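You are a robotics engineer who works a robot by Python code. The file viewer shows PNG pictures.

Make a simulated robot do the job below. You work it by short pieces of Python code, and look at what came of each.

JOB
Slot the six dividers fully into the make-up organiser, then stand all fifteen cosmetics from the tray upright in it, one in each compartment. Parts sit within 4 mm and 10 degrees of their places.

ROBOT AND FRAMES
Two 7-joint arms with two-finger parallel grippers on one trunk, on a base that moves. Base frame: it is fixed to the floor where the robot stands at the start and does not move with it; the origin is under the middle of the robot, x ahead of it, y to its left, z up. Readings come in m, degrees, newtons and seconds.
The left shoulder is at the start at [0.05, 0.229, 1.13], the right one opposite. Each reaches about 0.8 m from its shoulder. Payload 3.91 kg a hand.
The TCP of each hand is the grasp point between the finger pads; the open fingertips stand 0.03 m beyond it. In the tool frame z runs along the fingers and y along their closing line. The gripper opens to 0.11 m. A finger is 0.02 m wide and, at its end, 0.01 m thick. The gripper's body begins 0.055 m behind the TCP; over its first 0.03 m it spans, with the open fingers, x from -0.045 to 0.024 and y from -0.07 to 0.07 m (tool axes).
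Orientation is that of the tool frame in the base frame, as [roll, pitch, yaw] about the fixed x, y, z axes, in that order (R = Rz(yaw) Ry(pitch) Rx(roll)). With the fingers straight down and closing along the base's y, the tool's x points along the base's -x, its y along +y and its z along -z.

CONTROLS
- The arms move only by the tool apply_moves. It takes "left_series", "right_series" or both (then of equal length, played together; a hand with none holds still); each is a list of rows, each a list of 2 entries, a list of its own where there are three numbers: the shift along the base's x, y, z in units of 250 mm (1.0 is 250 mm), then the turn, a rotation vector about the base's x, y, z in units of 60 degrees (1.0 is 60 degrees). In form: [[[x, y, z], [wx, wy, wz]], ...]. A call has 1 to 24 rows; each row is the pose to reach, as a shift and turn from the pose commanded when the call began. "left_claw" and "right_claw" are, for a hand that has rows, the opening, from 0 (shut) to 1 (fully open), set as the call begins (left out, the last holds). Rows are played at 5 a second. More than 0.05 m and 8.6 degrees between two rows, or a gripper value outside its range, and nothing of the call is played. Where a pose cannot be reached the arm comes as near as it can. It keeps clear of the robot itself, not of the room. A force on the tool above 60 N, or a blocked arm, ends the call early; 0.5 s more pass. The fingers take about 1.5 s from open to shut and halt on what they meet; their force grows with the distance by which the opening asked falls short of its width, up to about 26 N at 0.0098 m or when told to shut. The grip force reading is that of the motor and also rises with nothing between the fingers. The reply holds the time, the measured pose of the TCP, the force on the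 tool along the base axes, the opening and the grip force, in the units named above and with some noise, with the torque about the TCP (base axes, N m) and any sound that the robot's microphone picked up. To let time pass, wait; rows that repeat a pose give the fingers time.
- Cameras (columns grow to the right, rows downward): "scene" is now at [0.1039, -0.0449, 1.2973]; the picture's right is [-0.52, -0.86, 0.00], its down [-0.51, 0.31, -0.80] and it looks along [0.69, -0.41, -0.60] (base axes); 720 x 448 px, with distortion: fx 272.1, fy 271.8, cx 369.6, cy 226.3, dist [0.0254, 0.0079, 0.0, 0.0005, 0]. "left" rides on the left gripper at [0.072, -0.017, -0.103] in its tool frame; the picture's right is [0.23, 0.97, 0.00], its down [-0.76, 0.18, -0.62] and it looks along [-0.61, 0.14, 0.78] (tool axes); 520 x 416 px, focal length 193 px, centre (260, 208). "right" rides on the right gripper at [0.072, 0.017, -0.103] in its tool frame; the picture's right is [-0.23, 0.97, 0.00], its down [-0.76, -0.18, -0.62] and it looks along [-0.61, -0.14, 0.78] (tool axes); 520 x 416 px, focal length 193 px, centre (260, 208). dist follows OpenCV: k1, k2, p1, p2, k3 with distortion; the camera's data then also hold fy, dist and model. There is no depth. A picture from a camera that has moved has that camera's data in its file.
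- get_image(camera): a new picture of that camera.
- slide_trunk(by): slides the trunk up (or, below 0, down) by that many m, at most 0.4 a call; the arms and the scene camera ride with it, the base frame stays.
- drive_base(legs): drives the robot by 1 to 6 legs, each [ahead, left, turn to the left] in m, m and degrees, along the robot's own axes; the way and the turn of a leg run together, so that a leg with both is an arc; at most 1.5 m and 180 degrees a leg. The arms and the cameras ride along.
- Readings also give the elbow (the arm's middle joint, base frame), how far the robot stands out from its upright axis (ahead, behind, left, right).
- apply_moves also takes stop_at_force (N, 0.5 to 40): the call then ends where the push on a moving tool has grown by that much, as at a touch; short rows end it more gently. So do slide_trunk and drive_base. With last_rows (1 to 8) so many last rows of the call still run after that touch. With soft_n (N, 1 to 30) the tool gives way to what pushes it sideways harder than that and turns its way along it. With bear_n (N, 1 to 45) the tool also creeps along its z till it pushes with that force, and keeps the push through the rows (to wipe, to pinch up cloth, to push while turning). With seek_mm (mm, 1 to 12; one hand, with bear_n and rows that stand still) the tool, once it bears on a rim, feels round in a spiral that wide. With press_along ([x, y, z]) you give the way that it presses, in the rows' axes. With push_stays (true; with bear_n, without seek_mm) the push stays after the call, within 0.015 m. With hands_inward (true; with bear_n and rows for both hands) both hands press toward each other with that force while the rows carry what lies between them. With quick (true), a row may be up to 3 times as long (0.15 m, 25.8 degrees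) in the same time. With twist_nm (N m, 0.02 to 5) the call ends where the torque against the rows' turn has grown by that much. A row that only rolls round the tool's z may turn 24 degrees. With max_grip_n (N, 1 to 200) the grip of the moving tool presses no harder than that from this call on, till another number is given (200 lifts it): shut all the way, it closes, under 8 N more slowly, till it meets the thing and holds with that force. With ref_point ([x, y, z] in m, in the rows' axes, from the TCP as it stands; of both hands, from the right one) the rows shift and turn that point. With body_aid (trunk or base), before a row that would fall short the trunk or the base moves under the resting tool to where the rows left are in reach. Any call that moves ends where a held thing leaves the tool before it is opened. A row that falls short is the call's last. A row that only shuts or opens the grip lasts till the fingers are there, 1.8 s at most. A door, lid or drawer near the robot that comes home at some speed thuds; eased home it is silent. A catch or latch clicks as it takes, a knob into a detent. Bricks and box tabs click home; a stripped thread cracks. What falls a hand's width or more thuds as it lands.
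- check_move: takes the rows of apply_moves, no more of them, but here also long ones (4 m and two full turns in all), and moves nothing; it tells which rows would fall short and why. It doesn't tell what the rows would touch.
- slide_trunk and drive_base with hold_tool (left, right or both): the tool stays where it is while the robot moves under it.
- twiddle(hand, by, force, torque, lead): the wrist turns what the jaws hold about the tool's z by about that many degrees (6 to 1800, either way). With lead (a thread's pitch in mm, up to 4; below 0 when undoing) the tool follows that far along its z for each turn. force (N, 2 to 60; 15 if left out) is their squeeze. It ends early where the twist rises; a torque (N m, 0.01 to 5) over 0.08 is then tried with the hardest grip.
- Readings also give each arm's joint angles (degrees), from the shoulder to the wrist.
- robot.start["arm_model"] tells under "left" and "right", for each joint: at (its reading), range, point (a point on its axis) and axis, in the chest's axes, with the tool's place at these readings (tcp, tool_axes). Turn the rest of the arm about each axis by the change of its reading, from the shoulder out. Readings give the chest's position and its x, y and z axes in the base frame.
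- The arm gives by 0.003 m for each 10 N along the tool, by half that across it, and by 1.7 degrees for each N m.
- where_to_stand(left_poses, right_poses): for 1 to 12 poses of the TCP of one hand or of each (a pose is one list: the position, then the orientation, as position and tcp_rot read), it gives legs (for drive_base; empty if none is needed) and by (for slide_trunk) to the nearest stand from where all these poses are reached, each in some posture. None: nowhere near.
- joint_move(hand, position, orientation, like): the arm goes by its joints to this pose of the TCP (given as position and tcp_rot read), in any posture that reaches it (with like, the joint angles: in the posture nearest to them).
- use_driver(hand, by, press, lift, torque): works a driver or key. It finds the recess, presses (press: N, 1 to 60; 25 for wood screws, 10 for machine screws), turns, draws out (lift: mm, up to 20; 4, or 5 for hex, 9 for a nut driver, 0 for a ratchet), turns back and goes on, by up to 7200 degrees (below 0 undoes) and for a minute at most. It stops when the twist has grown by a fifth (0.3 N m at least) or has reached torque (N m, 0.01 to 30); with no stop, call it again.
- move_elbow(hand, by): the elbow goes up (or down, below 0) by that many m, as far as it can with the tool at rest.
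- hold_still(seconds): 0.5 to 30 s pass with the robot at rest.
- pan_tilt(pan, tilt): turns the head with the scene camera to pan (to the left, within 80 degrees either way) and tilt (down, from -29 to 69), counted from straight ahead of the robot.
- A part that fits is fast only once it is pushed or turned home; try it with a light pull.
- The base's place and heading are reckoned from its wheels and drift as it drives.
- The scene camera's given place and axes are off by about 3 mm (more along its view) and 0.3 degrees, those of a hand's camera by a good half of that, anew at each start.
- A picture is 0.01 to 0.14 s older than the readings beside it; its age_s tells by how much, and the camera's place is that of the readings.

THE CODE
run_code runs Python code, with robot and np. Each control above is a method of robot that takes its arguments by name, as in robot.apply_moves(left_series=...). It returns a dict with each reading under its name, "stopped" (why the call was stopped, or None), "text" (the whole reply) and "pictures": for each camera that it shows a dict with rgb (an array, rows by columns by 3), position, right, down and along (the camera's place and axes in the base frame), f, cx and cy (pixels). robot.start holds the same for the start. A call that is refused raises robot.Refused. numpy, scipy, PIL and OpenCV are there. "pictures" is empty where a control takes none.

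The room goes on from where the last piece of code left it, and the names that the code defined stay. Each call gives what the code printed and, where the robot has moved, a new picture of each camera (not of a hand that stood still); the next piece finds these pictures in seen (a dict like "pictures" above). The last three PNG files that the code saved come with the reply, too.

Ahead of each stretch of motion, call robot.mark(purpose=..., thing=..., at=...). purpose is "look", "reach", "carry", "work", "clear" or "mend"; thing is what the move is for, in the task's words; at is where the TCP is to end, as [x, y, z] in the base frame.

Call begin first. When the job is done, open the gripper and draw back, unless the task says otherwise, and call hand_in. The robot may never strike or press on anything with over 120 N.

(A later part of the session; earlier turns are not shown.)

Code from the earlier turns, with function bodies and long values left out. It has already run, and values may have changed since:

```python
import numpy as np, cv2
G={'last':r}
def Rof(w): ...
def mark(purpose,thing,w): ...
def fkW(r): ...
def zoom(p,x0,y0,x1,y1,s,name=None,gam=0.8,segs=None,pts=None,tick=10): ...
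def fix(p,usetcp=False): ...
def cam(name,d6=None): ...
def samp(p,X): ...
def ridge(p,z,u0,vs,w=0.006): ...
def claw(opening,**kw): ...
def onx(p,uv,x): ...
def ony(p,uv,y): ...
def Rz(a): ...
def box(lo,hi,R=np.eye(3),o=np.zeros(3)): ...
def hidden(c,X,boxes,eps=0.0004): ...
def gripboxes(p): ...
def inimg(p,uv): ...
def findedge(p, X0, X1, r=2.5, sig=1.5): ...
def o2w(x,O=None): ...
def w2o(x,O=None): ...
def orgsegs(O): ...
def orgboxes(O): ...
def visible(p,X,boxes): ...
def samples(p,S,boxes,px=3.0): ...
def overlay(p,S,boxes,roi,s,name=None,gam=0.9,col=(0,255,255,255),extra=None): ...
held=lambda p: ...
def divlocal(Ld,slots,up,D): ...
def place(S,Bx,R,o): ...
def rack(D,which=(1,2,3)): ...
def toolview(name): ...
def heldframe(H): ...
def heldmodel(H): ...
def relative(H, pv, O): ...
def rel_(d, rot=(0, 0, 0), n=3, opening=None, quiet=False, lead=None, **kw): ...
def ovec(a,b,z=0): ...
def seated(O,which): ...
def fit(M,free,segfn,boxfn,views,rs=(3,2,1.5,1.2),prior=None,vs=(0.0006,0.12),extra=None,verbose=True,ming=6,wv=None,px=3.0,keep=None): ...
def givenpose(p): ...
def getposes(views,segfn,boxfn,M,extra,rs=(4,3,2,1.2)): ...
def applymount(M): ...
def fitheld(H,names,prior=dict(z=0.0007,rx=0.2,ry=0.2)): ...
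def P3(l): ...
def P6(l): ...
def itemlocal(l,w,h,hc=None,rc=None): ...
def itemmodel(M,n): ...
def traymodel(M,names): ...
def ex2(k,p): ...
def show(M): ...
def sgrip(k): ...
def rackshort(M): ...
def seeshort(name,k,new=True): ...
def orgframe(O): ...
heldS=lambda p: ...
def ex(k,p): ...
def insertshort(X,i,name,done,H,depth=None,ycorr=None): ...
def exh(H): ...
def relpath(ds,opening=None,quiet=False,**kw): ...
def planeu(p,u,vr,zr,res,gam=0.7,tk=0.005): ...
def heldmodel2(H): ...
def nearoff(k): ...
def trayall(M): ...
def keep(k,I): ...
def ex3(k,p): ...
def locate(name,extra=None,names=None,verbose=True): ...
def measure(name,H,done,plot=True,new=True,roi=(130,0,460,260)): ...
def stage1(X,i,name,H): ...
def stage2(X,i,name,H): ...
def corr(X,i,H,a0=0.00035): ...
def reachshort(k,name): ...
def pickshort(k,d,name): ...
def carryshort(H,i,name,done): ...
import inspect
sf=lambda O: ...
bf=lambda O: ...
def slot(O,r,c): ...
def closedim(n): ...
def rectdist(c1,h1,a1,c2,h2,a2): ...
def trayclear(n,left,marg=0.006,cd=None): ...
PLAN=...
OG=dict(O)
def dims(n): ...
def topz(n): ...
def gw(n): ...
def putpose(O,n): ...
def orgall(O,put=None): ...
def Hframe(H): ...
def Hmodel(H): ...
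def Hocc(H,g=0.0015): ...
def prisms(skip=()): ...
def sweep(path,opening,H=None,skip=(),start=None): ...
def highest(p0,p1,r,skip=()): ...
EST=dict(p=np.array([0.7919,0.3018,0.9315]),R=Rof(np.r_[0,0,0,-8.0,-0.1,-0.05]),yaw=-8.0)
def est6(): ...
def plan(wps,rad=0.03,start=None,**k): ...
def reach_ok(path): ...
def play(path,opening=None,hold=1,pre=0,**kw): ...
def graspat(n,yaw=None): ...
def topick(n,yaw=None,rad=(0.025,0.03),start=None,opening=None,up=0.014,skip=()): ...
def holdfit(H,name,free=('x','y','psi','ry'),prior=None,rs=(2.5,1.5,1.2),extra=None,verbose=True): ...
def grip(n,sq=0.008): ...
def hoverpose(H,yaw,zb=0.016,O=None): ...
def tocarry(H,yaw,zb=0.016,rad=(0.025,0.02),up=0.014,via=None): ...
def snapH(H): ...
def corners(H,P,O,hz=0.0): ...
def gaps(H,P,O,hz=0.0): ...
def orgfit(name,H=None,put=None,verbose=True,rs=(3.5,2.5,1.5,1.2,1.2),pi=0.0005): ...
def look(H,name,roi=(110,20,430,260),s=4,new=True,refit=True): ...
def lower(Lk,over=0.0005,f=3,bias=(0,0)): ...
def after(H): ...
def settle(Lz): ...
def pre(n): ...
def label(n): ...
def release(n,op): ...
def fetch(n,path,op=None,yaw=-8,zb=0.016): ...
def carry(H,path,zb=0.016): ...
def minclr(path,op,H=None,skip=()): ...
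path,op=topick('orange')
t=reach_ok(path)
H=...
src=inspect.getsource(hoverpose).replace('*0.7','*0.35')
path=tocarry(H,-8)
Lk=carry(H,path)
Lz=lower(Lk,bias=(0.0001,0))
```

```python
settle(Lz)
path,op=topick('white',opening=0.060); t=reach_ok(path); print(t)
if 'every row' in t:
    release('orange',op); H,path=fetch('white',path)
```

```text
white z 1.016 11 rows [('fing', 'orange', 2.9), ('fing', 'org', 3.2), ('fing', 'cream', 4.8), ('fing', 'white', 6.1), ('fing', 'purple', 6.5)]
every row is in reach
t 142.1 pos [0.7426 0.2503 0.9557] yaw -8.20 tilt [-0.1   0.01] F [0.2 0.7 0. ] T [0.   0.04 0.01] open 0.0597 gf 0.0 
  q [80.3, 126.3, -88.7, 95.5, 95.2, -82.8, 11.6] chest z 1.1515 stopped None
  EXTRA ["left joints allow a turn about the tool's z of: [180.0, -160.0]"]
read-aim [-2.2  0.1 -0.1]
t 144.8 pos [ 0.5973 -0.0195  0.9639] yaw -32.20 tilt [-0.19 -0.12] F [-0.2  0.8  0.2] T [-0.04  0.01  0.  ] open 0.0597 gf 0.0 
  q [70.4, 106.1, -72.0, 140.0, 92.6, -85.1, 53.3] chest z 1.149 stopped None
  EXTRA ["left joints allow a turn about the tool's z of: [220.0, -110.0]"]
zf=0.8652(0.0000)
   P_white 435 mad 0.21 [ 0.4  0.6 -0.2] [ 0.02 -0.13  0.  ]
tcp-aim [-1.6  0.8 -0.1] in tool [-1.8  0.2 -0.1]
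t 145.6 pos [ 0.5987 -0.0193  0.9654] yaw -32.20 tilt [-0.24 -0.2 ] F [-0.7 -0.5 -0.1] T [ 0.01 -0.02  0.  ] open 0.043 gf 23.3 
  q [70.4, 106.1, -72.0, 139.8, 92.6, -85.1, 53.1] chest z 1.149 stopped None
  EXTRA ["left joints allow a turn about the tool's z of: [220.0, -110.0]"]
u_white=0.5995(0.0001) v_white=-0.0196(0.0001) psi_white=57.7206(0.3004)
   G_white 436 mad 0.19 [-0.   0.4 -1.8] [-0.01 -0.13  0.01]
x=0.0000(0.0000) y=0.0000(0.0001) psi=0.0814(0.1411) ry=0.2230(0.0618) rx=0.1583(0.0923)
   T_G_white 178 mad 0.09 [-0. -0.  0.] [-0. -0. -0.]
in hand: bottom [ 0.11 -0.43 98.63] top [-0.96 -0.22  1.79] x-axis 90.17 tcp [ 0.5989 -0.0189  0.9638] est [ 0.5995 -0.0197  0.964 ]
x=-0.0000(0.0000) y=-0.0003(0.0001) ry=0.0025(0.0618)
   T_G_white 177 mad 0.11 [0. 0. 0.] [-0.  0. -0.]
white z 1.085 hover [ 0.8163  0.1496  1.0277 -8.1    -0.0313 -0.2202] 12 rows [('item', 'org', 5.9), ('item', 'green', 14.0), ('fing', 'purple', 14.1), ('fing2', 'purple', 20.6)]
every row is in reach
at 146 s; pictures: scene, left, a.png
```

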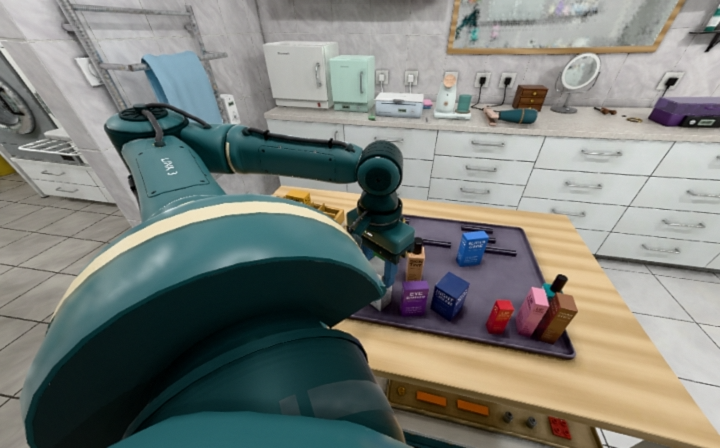

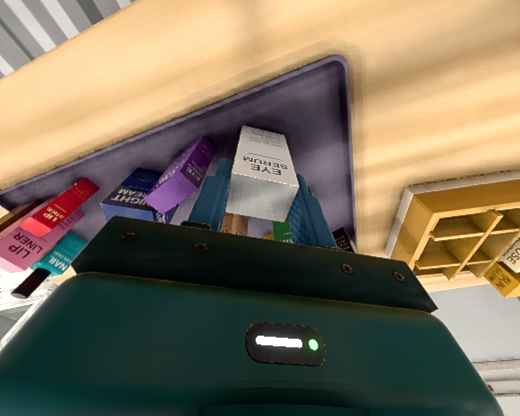

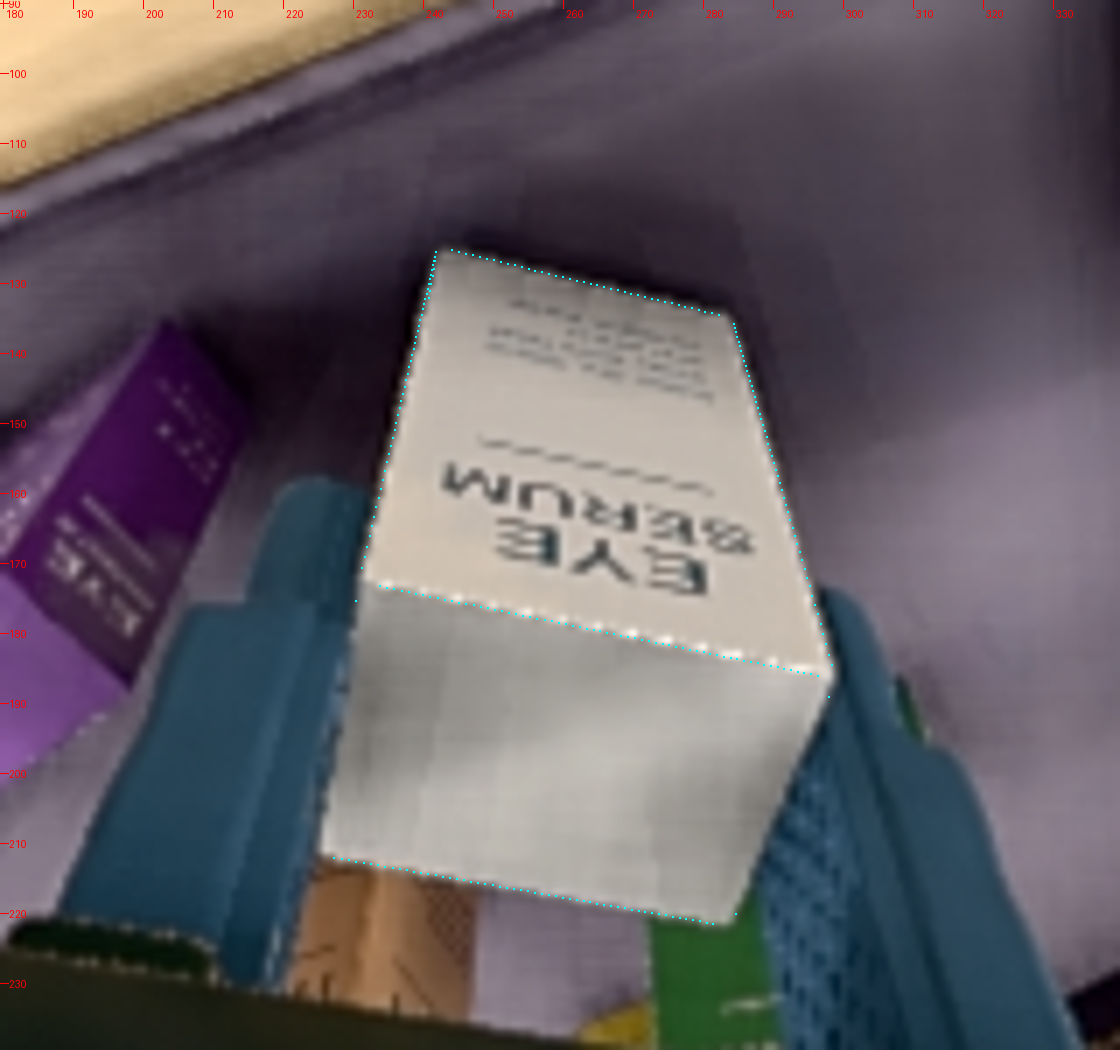

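```python
Lk=carry(H,path); print(Lk['da'],Lk['db'])
```

```text
read-aim [-0.5  0.6  0. ]
t 148.4 pos [0.8157 0.1502 1.0277] yaw -8.20 tilt [-0.23 -0.17] F [ 0.2 -1.3 -0.9] T [-0.04 -0.02  0.02] open 0.0427 gf 23.5 
  q [58.8, 109.4, -58.7, 85.1, 99.9, -92.2, 21.2] chest z 1.1474 stopped None
  EXTRA ["left joints allow a turn about the tool's z of: [190.0, -150.0]"]
org daL1=-0.06 daL2=-0.75 dbS1=-0.19 dbS2=0.15 dbS3=-0.46 dbS4=-0.87 | amber -1.1,-0.2 cream -0.9,0.0 orange 0.9,0.0 
  located-read [-0.5 -0.6 -0.8] [-0.   -0.08 -0.13]
x=0.0002(0.0001) y=-0.0004(0.0001) psi=0.0559(0.0753) ry=-0.1846(0.0676)
   T_H_white 177 mad 0.15 [-0.  0. -0.] [-0. -0. -0.]
gaps a-,a+,b-,b+ bottom [0.27 1.76 0.46 1.27]  at 44mm [0.38 1.65 0.7  1.04] bottom z 15.3 yaw err 0.31
0.0007009244330142467 0.00031137624091953214
at 148 s; pictures: scene, left, a.png
```

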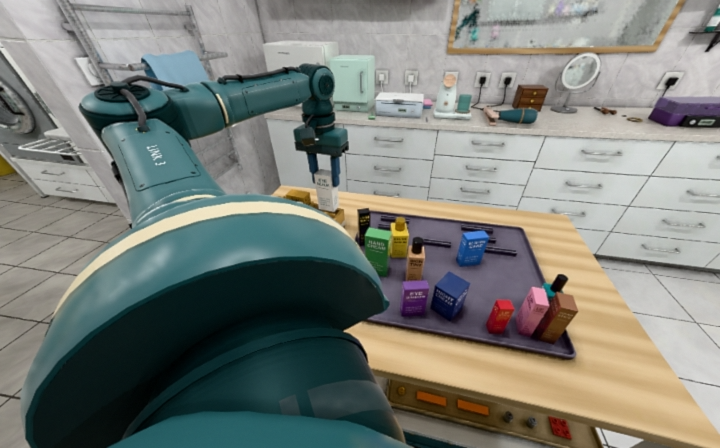

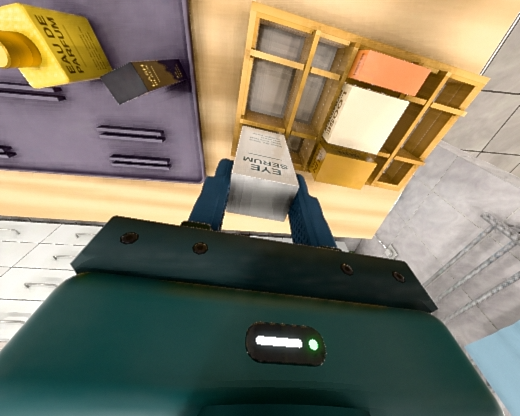

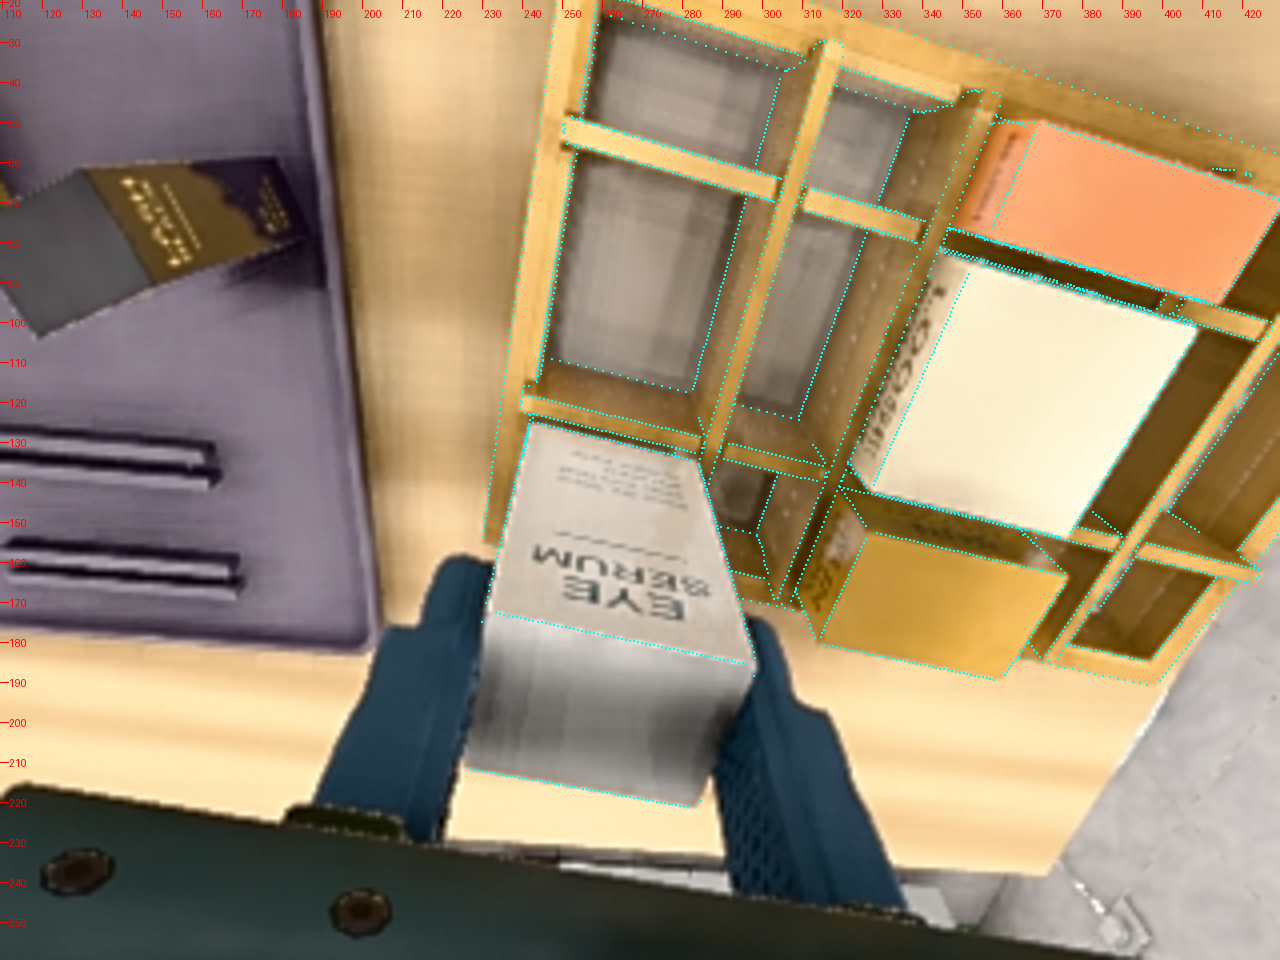

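```python
Lz=lower(Lk,bias=(0.0001,0))
```

```text
t 150.1 pos [0.8178 0.1499 1.0121] yaw -7.80 tilt [-0.13 -0.18] F [-0.1  0.3  1.1] T [ 0.01 -0.02 -0.01] open 0.0427 gf 23.3 
  q [58.4, 109.3, -61.0, 85.2, 100.1, -89.4, 21.5] chest z 1.1473 stopped stopped in row 6 (left hand): the force on the tool changed by as much as was asked; the commanded pose now lies on the row's line, as far along as the tool got
  EXTRA ["left joints allow a turn about the tool's z of: [190.0, -150.0]", "stopped in row 6 (left hand): the force on the tool changed by as much as was asked; the commanded pose now lies on the row's line, as far along as the tool got"]
org daL1=0.09 daL2=-0.69 dbS1=-0.21 dbS2=0.13 dbS3=-0.42 dbS4=-0.89 | amber -1.1,-0.3 cream -0.8,0.1 orange 0.7,0.1 
  located-read [-0.5 -0.6  0.2] [-0.05  0.04 -0.06]
x=0.0003(0.0001) y=-0.0003(0.0001) psi=0.0621(0.0758) ry=-0.6119(0.1203)
   T_Z_white 149 mad 0.14 [-0. -0. -0.] [-0.  0.  0.]
gaps a-,a+,b-,b+ bottom [ 2.65 -0.57  0.6   1.2 ]  at 44mm [ 2.52 -0.44  0.81  0.99] bottom z 0.7 yaw err -0.17
at 150 s; pictures: scene, left, a.png
```

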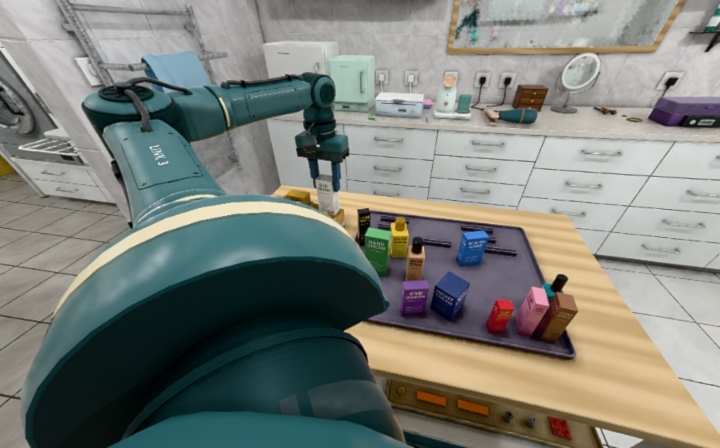

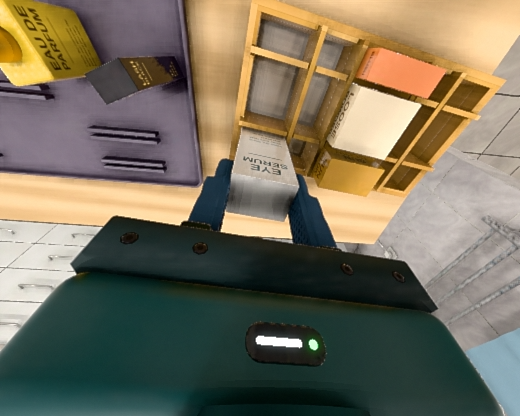

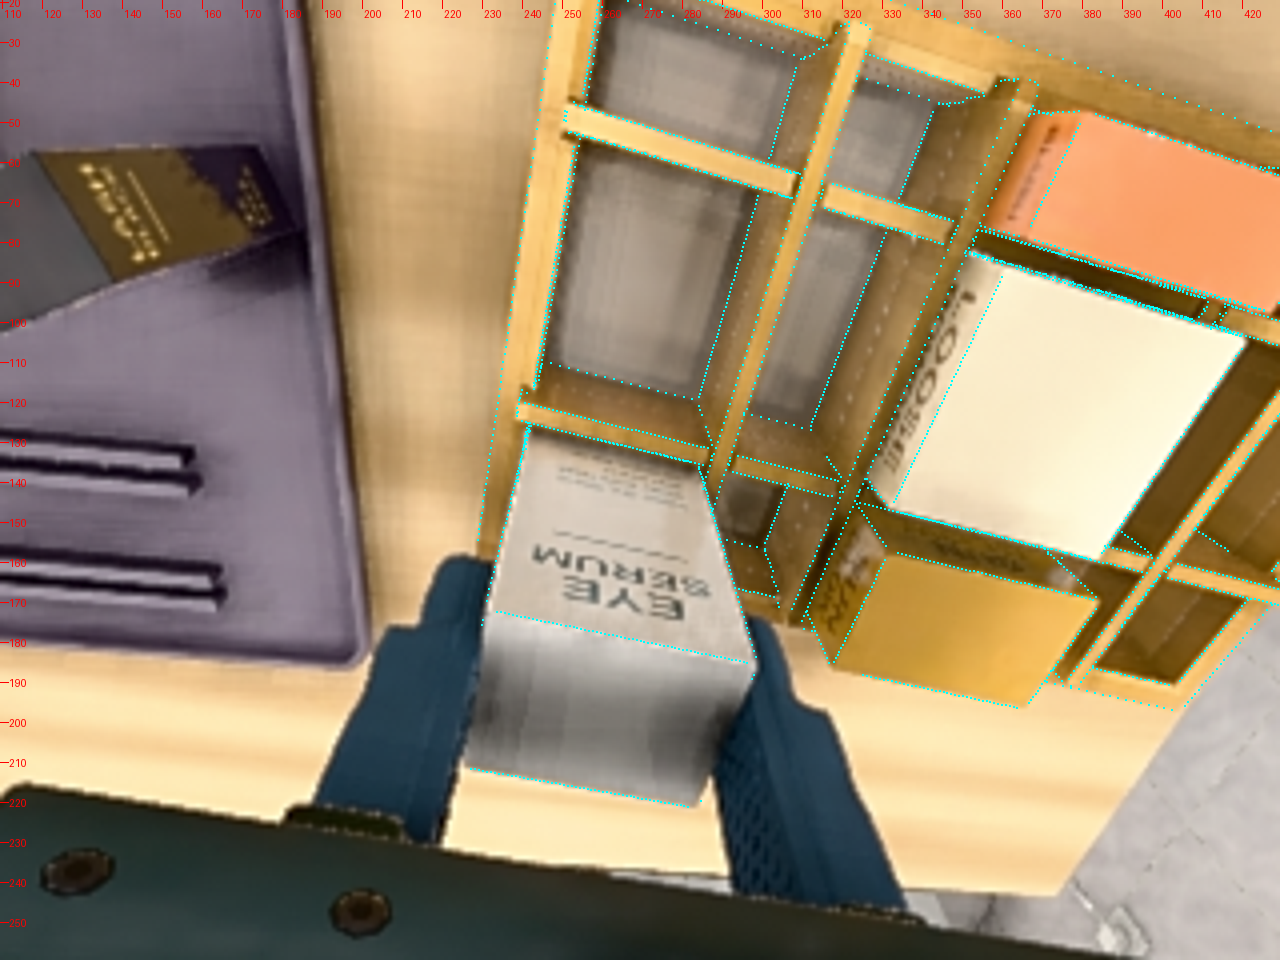

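```python
def retry(Lz,da,db,lift=0.001,over=0.0005,f=3,dy=0):
    H=Lz['H']; z0=Lz['z']; zf=-OG['h']-over
    mark('mend',label(H['n']),np.r_[EST['p']+[0,0,zf-z0],0])
    zs=list(np.linspace(z0,zf+0.002,max(2,int(np.ceil((z0-0.002-zf)/0.005))+1)))+[zf]
    relpath([np.r_[ovec(da*0.6,db*0.6,lift),0,0,dy*0.6]]+[np.r_[ovec(da,db,z-z0+(lift*0.5 if i==0 else 0)),0,0,dy] for i,z in enumerate(zs)],stop_at_force=f)
    EST['R']=Rz(dy)@EST['R']; EST['yaw']+=dy
    return after(H)
Lz['H']=Lk['H']
Lz=retry(Lz,-0.0016,0.0002)
```

```text
t 152.5 pos [0.8157 0.1515 0.9773] yaw -7.80 tilt [-0.01 -0.1 ] F [-0.3 -0.7  0.4] T [ 0.03 -0.02  0.07] open 0.0427 gf 22.5 
  q [57.7, 109.5, -66.9, 86.6, 100.9, -82.8, 21.6] chest z 1.1474 stopped None
  EXTRA ["left joints allow a turn about the tool's z of: [190.0, -150.0]"]
org daL1=0.01 daL2=-0.77 dbS1=-0.19 dbS2=0.17 dbS3=-0.46 dbS4=-0.76 | amber -1.1,-0.4 cream -0.7,0.0 orange 0.9,0.1 
  located-read [-0.6 -1.2  0.2] [-0.07 -0.11 -0.03]
x=0.0003(0.0001) y=-0.0004(0.0001) psi=0.0832(0.0763) ry=-0.4360(0.1551)
   T_Z_white 118 mad 0.16 [-0. -0. -0.] [-0.  0. -0.]
gaps a-,a+,b-,b+ bottom [0.3  1.85 1.35 0.45]  at 44mm [0.26 1.89 1.49 0.32] bottom z -34.2 yaw err -0.18
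at 152 s; pictures: scene, left, a.png
```

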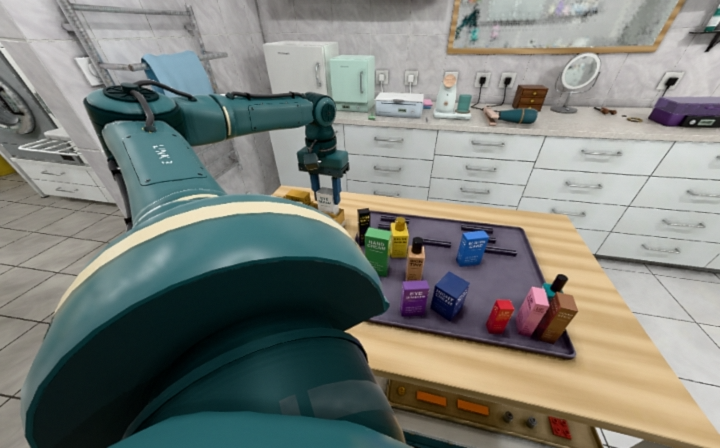

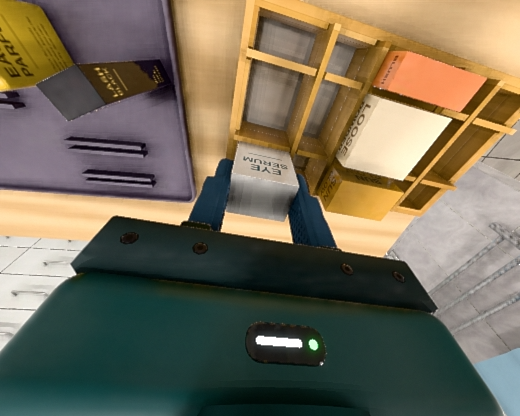

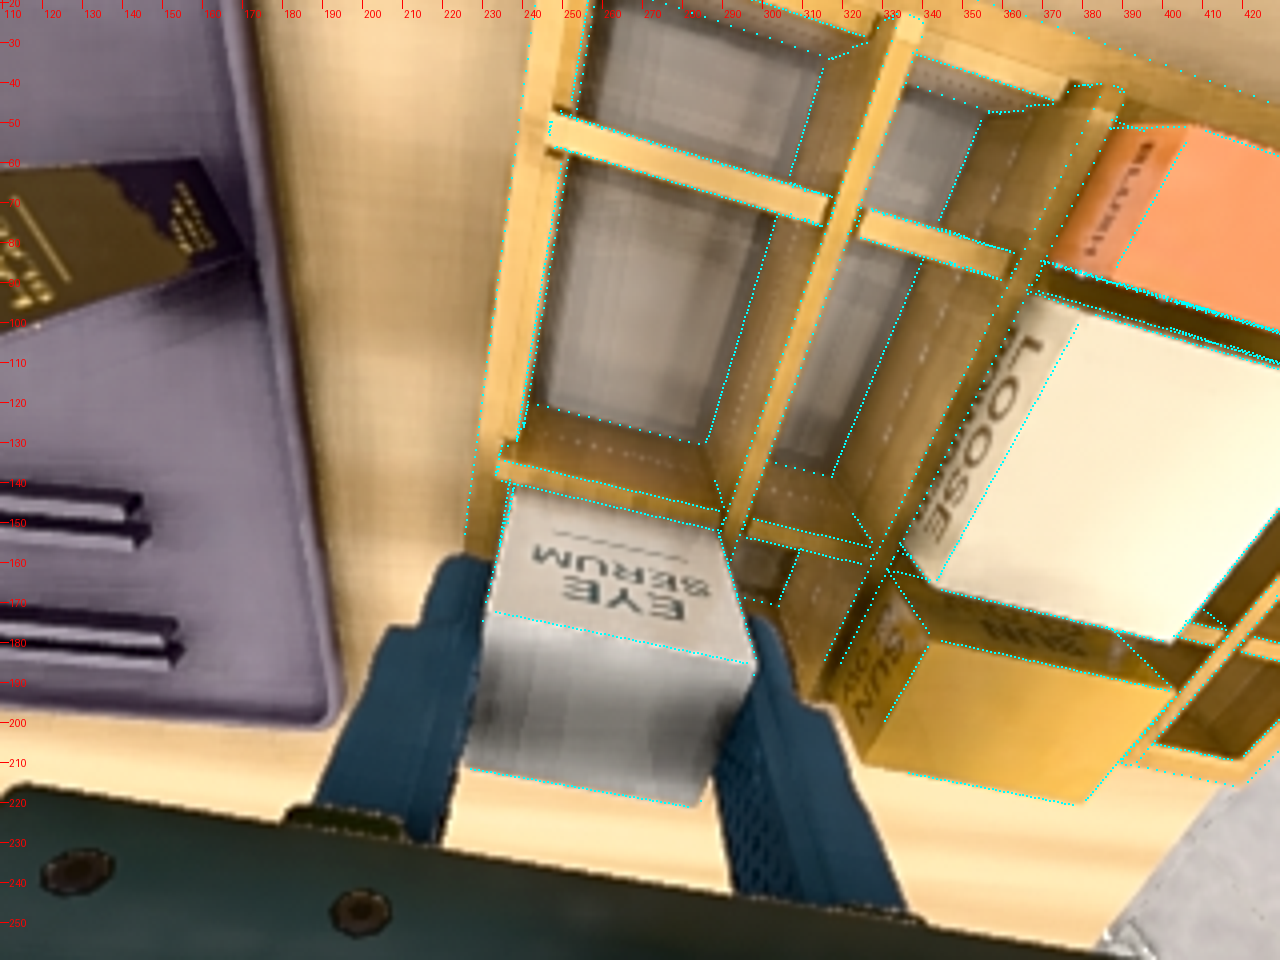

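```python
def lower(Lk,over=0.0006,f=3,bias=(0,0),wb=0.0005):
    H=Lk['H']; z0=Lk['z']; zf=-OG['h']-over; da,db,dy=Lk['da']+bias[0],Lk['db']+bias[1],Lk['dy']
    r,c=PLAN[H['n']][:2]; wa={'f':-1,'m':0,'b':1}[r]*wb; wv={1:-1,5:1}.get(c,0)*wb   # pass the divider tops on the wall's side, then the lower rim on the divider's side
    zs=[z0-0.002]+list(np.linspace(z0-0.002,zf+0.002,max(2,int(np.ceil((z0-0.004-zf)/0.005))+1))[1:])+[zf]
    k=lambda z:np.interp(z,[-0.02,-0.005,0.004,0.0085],[0,-1,-1,1])
    r=relpath([np.r_[ovec(da+wa*k(z),db+wv*k(z),z-z0),0,0,dy] for z in zs],stop_at_force=f)
    EST['R']=Rz(dy)@EST['R']; EST['yaw']+=dy
    return after(H)
settle(Lz)
path,op=topick('navy'); t=reach_ok(path); print(t)
if 'every row' in t:
    release('white',op); H,path=fetch('navy',path)
```

```text
navy z 1.019 12 rows [('fing', 'white', 0.3), ('fing2', 'white', 5.6), ('fing', 'navy', 6.0), ('fing2', 'navy', 10.0), ('fing', 'green', 17.5)]
every row is in reach
t 153.0 pos [0.8154 0.1504 0.9764] yaw -7.80 tilt [-0.01 -0.1 ] F [0.9 0.1 0.7] T [-0.02  0.04  0.03] open 0.0558 gf 0.0 
  q [57.6, 109.5, -67.1, 86.7, 100.9, -82.6, 21.7] chest z 1.1474 stopped None
  EXTRA ["left joints allow a turn about the tool's z of: [190.0, -150.0]"]
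read-aim [ 1.3 -0.5 -0.6]
t 155.9 pos [ 0.6108 -0.1554  0.9426] yaw -32.30 tilt [ 0.25 -0.16] F [-0.6 -0.7 -0.2] T [ 0.03 -0.02  0.03] open 0.0558 gf 0.0 
  q [52.5, 70.3, -51.2, 124.7, 81.8, -99.3, 68.2] chest z 1.1504 stopped None
  EXTRA ["left joints allow a turn about the tool's z of: [240.0, -100.0]"]
zf=0.8652(0.0000)
   P_navy 752 mad 0.20 [-0.8  1.6  0.9] [-0.13  0.03  0.04]
tcp-aim [0.4 0.9 0.3] in tool [-0.2 -1.   0.3]
t 156.7 pos [ 0.6108 -0.1556  0.9426] yaw -32.30 tilt [ 0.17 -0.11] F [-1.1 -0.3  0.4] T [ 0.03 -0.02  0.02] open 0.0433 gf 24.5 
  q [52.5, 70.3, -51.2, 124.8, 81.8, -99.2, 68.2] chest z 1.1504 stopped None
  EXTRA ["left joints allow a turn about the tool's z of: [240.0, -100.0]"]
u_navy=0.6095(0.0001) v_navy=-0.1544(0.0001) psi_navy=57.6642(0.2905)
   G_navy 739 mad 0.21 [-0.9  1.4  0.9] [-0.06  0.    0.06]
x=-0.0000(0.0001) y=-0.0000(0.0001) psi=0.0054(0.1480) ry=0.1689(0.2211) rx=0.0330(0.1559)
   T_G_navy 140 mad 0.18 [ 0.  0. -0.] [-0. -0. -0.]
in hand: bottom [ 0.42 -0.69 78.36] top [ 0.19 -0.47 11.3 ] x-axis 90.1 tcp [ 0.6099 -0.1542  0.9435] est [ 0.6096 -0.1549  0.9432]
x=-0.0000(0.0001) y=-0.0005(0.0001) ry=0.1627(0.2181)
   T_G_navy 138 mad 0.19 [ 0.  0. -0.] [-0. -0. -0.]
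navy z 1.068 hover [ 0.7709  0.1563  1.0074 -8.1    -0.0177 -0.1247] 14 rows [('item', 'white', 5.3), ('item', 'org', 5.9), ('item', 'purple', 14.8), ('item', 'green', 17.5), ('item', 'skincap', 18.2)]
every row is in reach
at 157 s; pictures: scene, left, a.png
```

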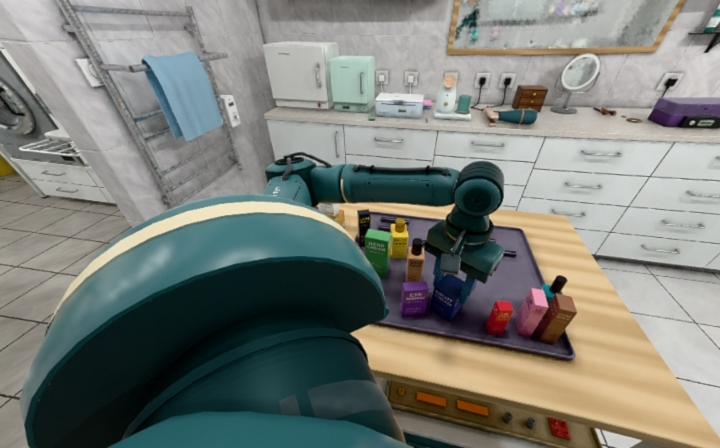

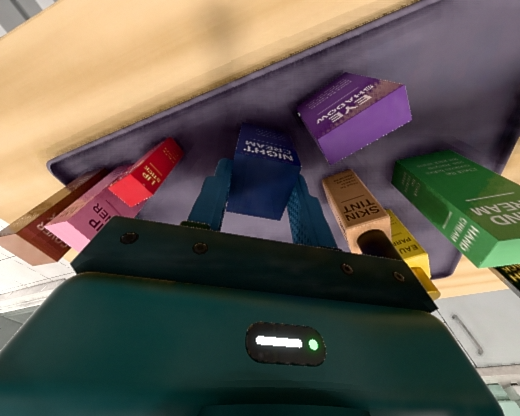

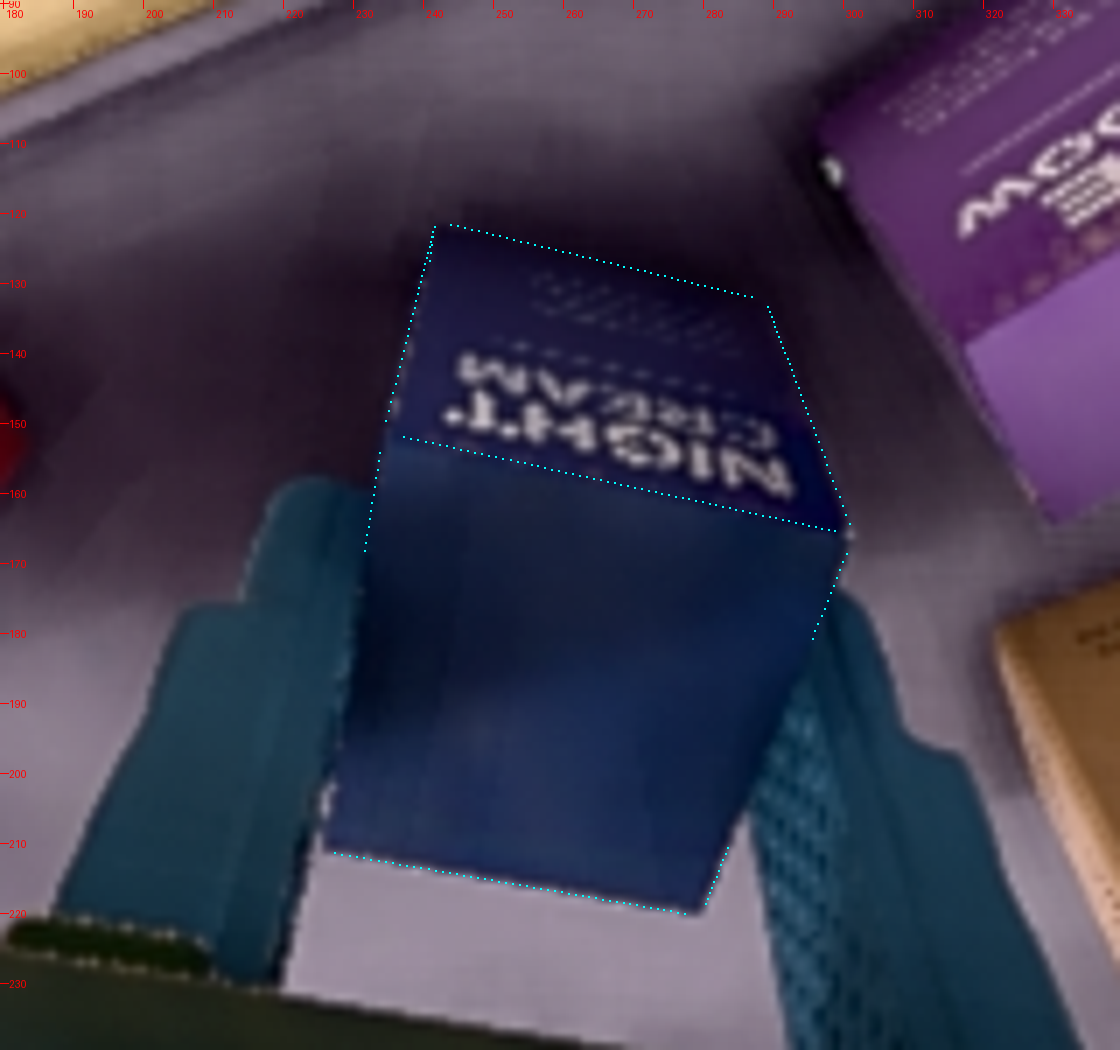

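```python
def sweepd(path,opening,H=None,skip=()):
    pr=prisms(skip); best={}
    P=np.concatenate([np.linspace(a,b,5,endpoint=False) for a,b in zip(path[:-1],path[1:])]+[path[-1:]]); o=opening/2
    for w in P:
        R=Rz(w[3])[:2,:2]
        mv=[('fing',w[:2]+R@[0,s*(o+0.005)],np.array([0.0105,0.005]),w[3],w[2]-0.03) for s in (1,-1)]+[('fing2',w[:2]+R@[0,s*(o+0.0075)],np.array([0.011,0.0075]),w[3],w[2]-0.003) for s in (1,-1)]+[('body',w[:2]+R@[-0.02,0],np.array([0.075,0.075]),w[3],w[2]+0.055)]
        if H:
            Ri,oi=Hframe(H); Rw=Rof(w); c=w[:3]+Rw@oi; Ri=Rw@Ri; l,wd=dims(H['n'])[:2]; mv.append(('item',c[:2],np.array([l/2,wd/2]),np.degrees(np.arctan2(Ri[1,0],Ri[0,0])),c[2]))
        for a,c,h,an,zb in mv:
            for b,c2,h2,an2,zt in pr:
                dz=zb-zt
                if dz>0.02 or np.linalg.norm(c-c2)>np.linalg.norm(h)+np.linalg.norm(h2)+0.02: continue
                d=rectdist(c,h,an,c2,h2,an2); d=np.hypot(max(d,0),max(dz,0)) if max(d,dz)>0 else max(d,dz)
                if d<best.get((a,b),1): best[(a,b)]=d
    return best
def safe(path,s,op,H=None,need=0.010):
    # the way may come no closer to anything than a straight lift or descent at its two ends does
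    e=path[-1]; up=np.array([0,0,0.15,0,0,0]); b0=sweepd(np.linspace(s,s+up,7),op,H); b1=sweepd(np.linspace(e,e+up,7),op,H); b=sweepd(np.r_[[s],path],op,H)
    bad=[(k,round(v*1000,1)) for k,v in b.items() if v<min(need,b0.get(k,1)-0.0005,b1.get(k,1)-0.0005)]
    return bad,[(k[0],k[1],round(float(v)*1000,1)) for k,v in sorted(b.items(),key=lambda x:x[1])[:6]]
def arch(s,e,z0,op,H=None,rad=(0.025,0.025)):
    for dz in np.arange(0,0.04,0.005):
        z=z0+dz; wps=([] if z-s[2]<0.004 else [np.r_[s[:2],z,s[3:]]])+[np.r_[e[:2],z,e[3:]],e]
        path=plan(wps,rad=list(rad)[-(len(wps)-1):],start=s); bad,cl=safe(path,s,op,H)
        if not bad: break
    print('z %.3f'%z,len(path),'rows',cl,'BAD' if bad else '',bad); assert not bad and cl[0][2]>1.0
    return path
def topick(n,yaw=None,start=None,opening=None,up=0.014):
    g=np.r_[graspat(n,yaw),0,0]; s=est6() if start is None else start; op=opening or gw(n)+0.012
    return arch(s,g,max(highest(s,g,op/2+0.03)+0.03+up,s[2]),op),op
def tocarry(H,yaw,zb=0.016,up=0.013):
    n=H['n']; s=est6(); h=hoverpose(H,yaw,zb); l,w=dims(n)[:2]; hb=Hframe(H)[1][2]; print(n,'hover',h)
    path=arch(s,h,max(highest(s,h,np.hypot(l,w)/2+0.012)+up+hb,h[2]+0.02),gw(n),H,rad=(0.025,0.02)); t=reach_ok(path); print(t); G['ok']='every row' in t; return path
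path=tocarry(H,-8)
if G['ok']: Lk=carry(H,path); print(Lk['da'],Lk['db'])
```

```text
navy hover [ 0.7709  0.1563  1.0074 -8.1    -0.0177 -0.1247]
z 1.067 13 rows [('item', 'white', 5.3), ('item', 'org', 5.9), ('item', 'purple', 14.4), ('item', 'green', 16.5), ('item', 'skincap', 17.2), ('fing', 'white', 18.9)]  []
every row is in reach
read-aim [ 0.1 -0.9 -1. ]
t 159.7 pos [0.771  0.1554 1.0064] yaw -8.20 tilt [-0.14 -0.28] F [ 0.2 -0.2 -1.5] T [-0.01 -0.    0.03] open 0.0433 gf 24.6 
  q [66.2, 116.9, -69.2, 97.5, 100.3, -87.7, 25.1] chest z 1.1488 stopped None
  EXTRA ["left joints allow a turn about the tool's z of: [190.0, -150.0]"]
org daL1=0.04 daL2=-0.50 dbS1=-0.15 dbS2=0.30 dbS3=-0.30 dbS4=-0.59 | amber -1.3,-0.6 cream -0.9,-0.1 orange 0.9,-0.1 white -0.1,0.6 
  located-read [ 0.3 -0.1  0. ] [0.2  0.11 0.03]
x=-0.0001(0.0000) y=-0.0004(0.0001) psi=0.0508(0.0728) ry=-0.1127(0.0798)
   T_H_navy 171 mad 0.22 [ 0. -0. -0.] [ 0. -0. -0.]
gaps a-,a+,b-,b+ bottom [2.01 0.23 0.4  1.46]  at 44mm [1.93 0.32 0.42 1.43] bottom z 15.0 yaw err 0.11
-0.0008557009563695594 0.0005216580935943854
at 160 s; pictures: scene, left, a.png
```

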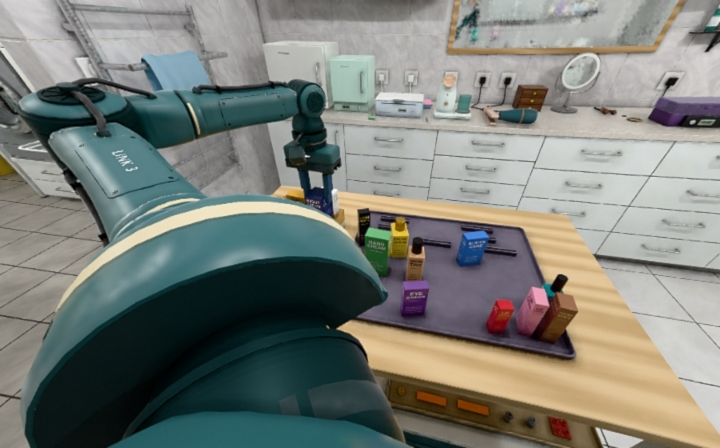

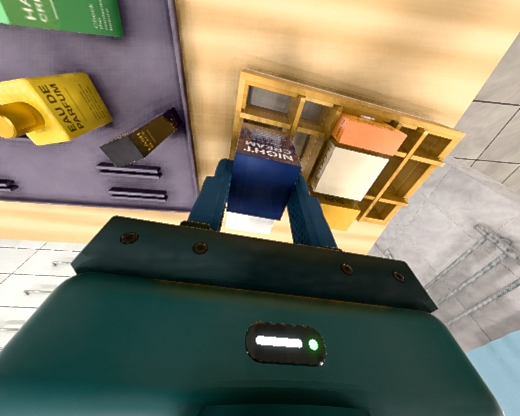

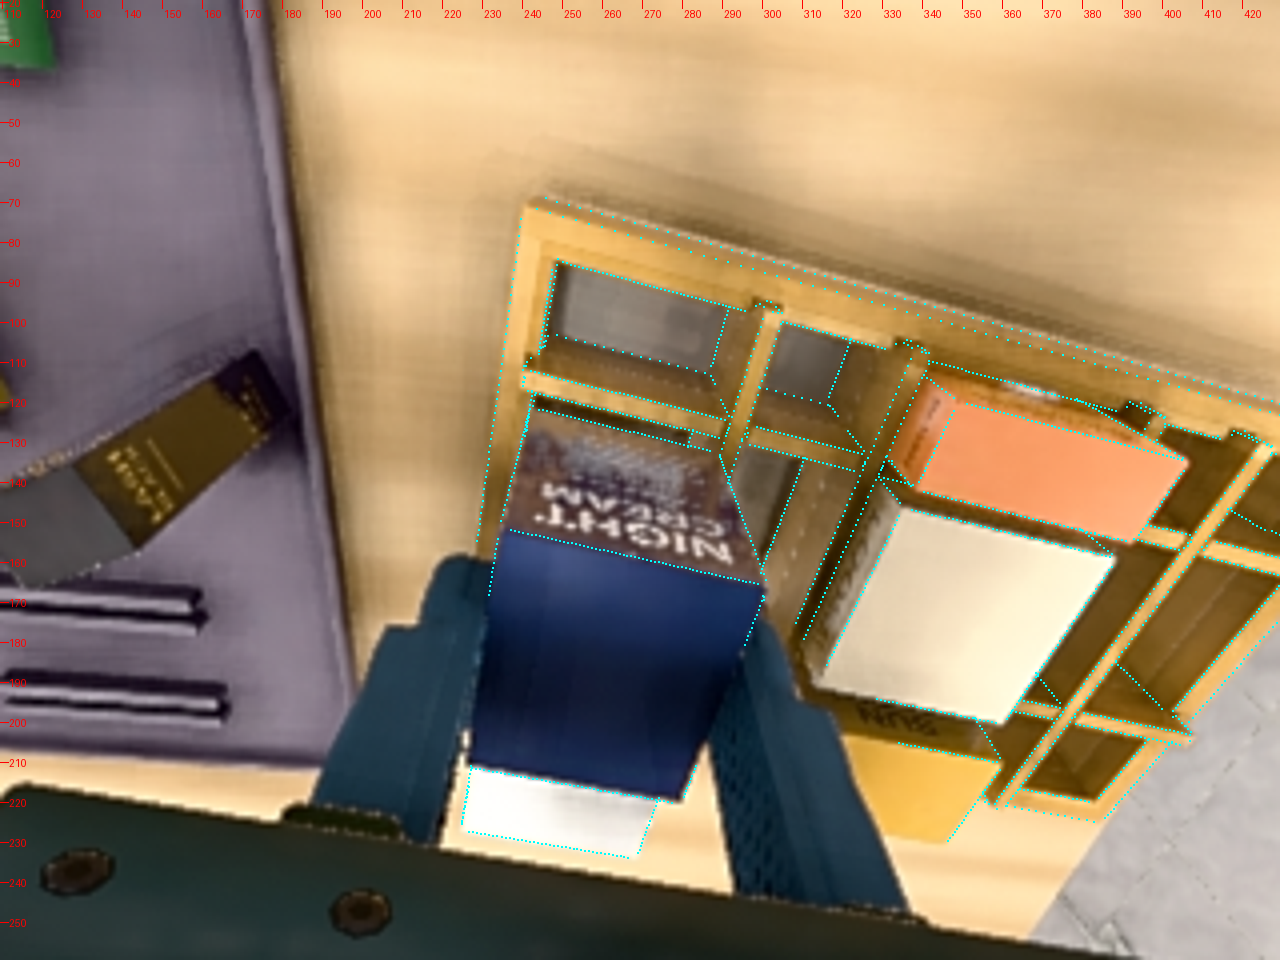

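```python
Lz=lower(Lk,bias=(0.0002,0))
```

```text
t 163.0 pos [0.7704 0.1564 0.9565] yaw -8.20 tilt [-0.14 -0.28] F [0.8 1.  0.1] T [0.07 0.06 0.02] open 0.0433 gf 24.1 
  q [66.6, 116.0, -78.0, 98.4, 98.7, -79.4, 25.2] chest z 1.1485 stopped stopped in row 12 (left hand): the force on the tool changed by as much as was asked; the commanded pose now lies on the row's line, as far along as the tool got
  EXTRA ["left joints allow a turn about the tool's z of: [190.0, -150.0]", "stopped in row 12 (left hand): the force on the tool changed by as much as was asked; the commanded pose now lies on the row's line, as far along as the tool got"]
org daL1=0.09 daL2=-0.41 dbS1=-0.23 dbS2=0.26 dbS3=-0.19 dbS4=-0.47 | amber -1.2,-0.5 cream -0.9,0.0 orange 1.0,0.1 white -0.9,0.2 
  located-read [0.  0.2 0.6] [0.18 0.06 0.01]
x=-0.0003(0.0001) y=-0.0005(0.0001) psi=0.0109(0.0750) ry=-0.1578(0.1629)
   T_Z_navy 115 mad 0.26 [0. 0. 0.] [-0.  0.  0.]
gaps a-,a+,b-,b+ bottom [1.42 0.87 1.28 0.51]  at 44mm [1.27 1.03 1.32 0.47] bottom z -34.3 yaw err 0.10
at 163 s; pictures: scene, left, a.png
```

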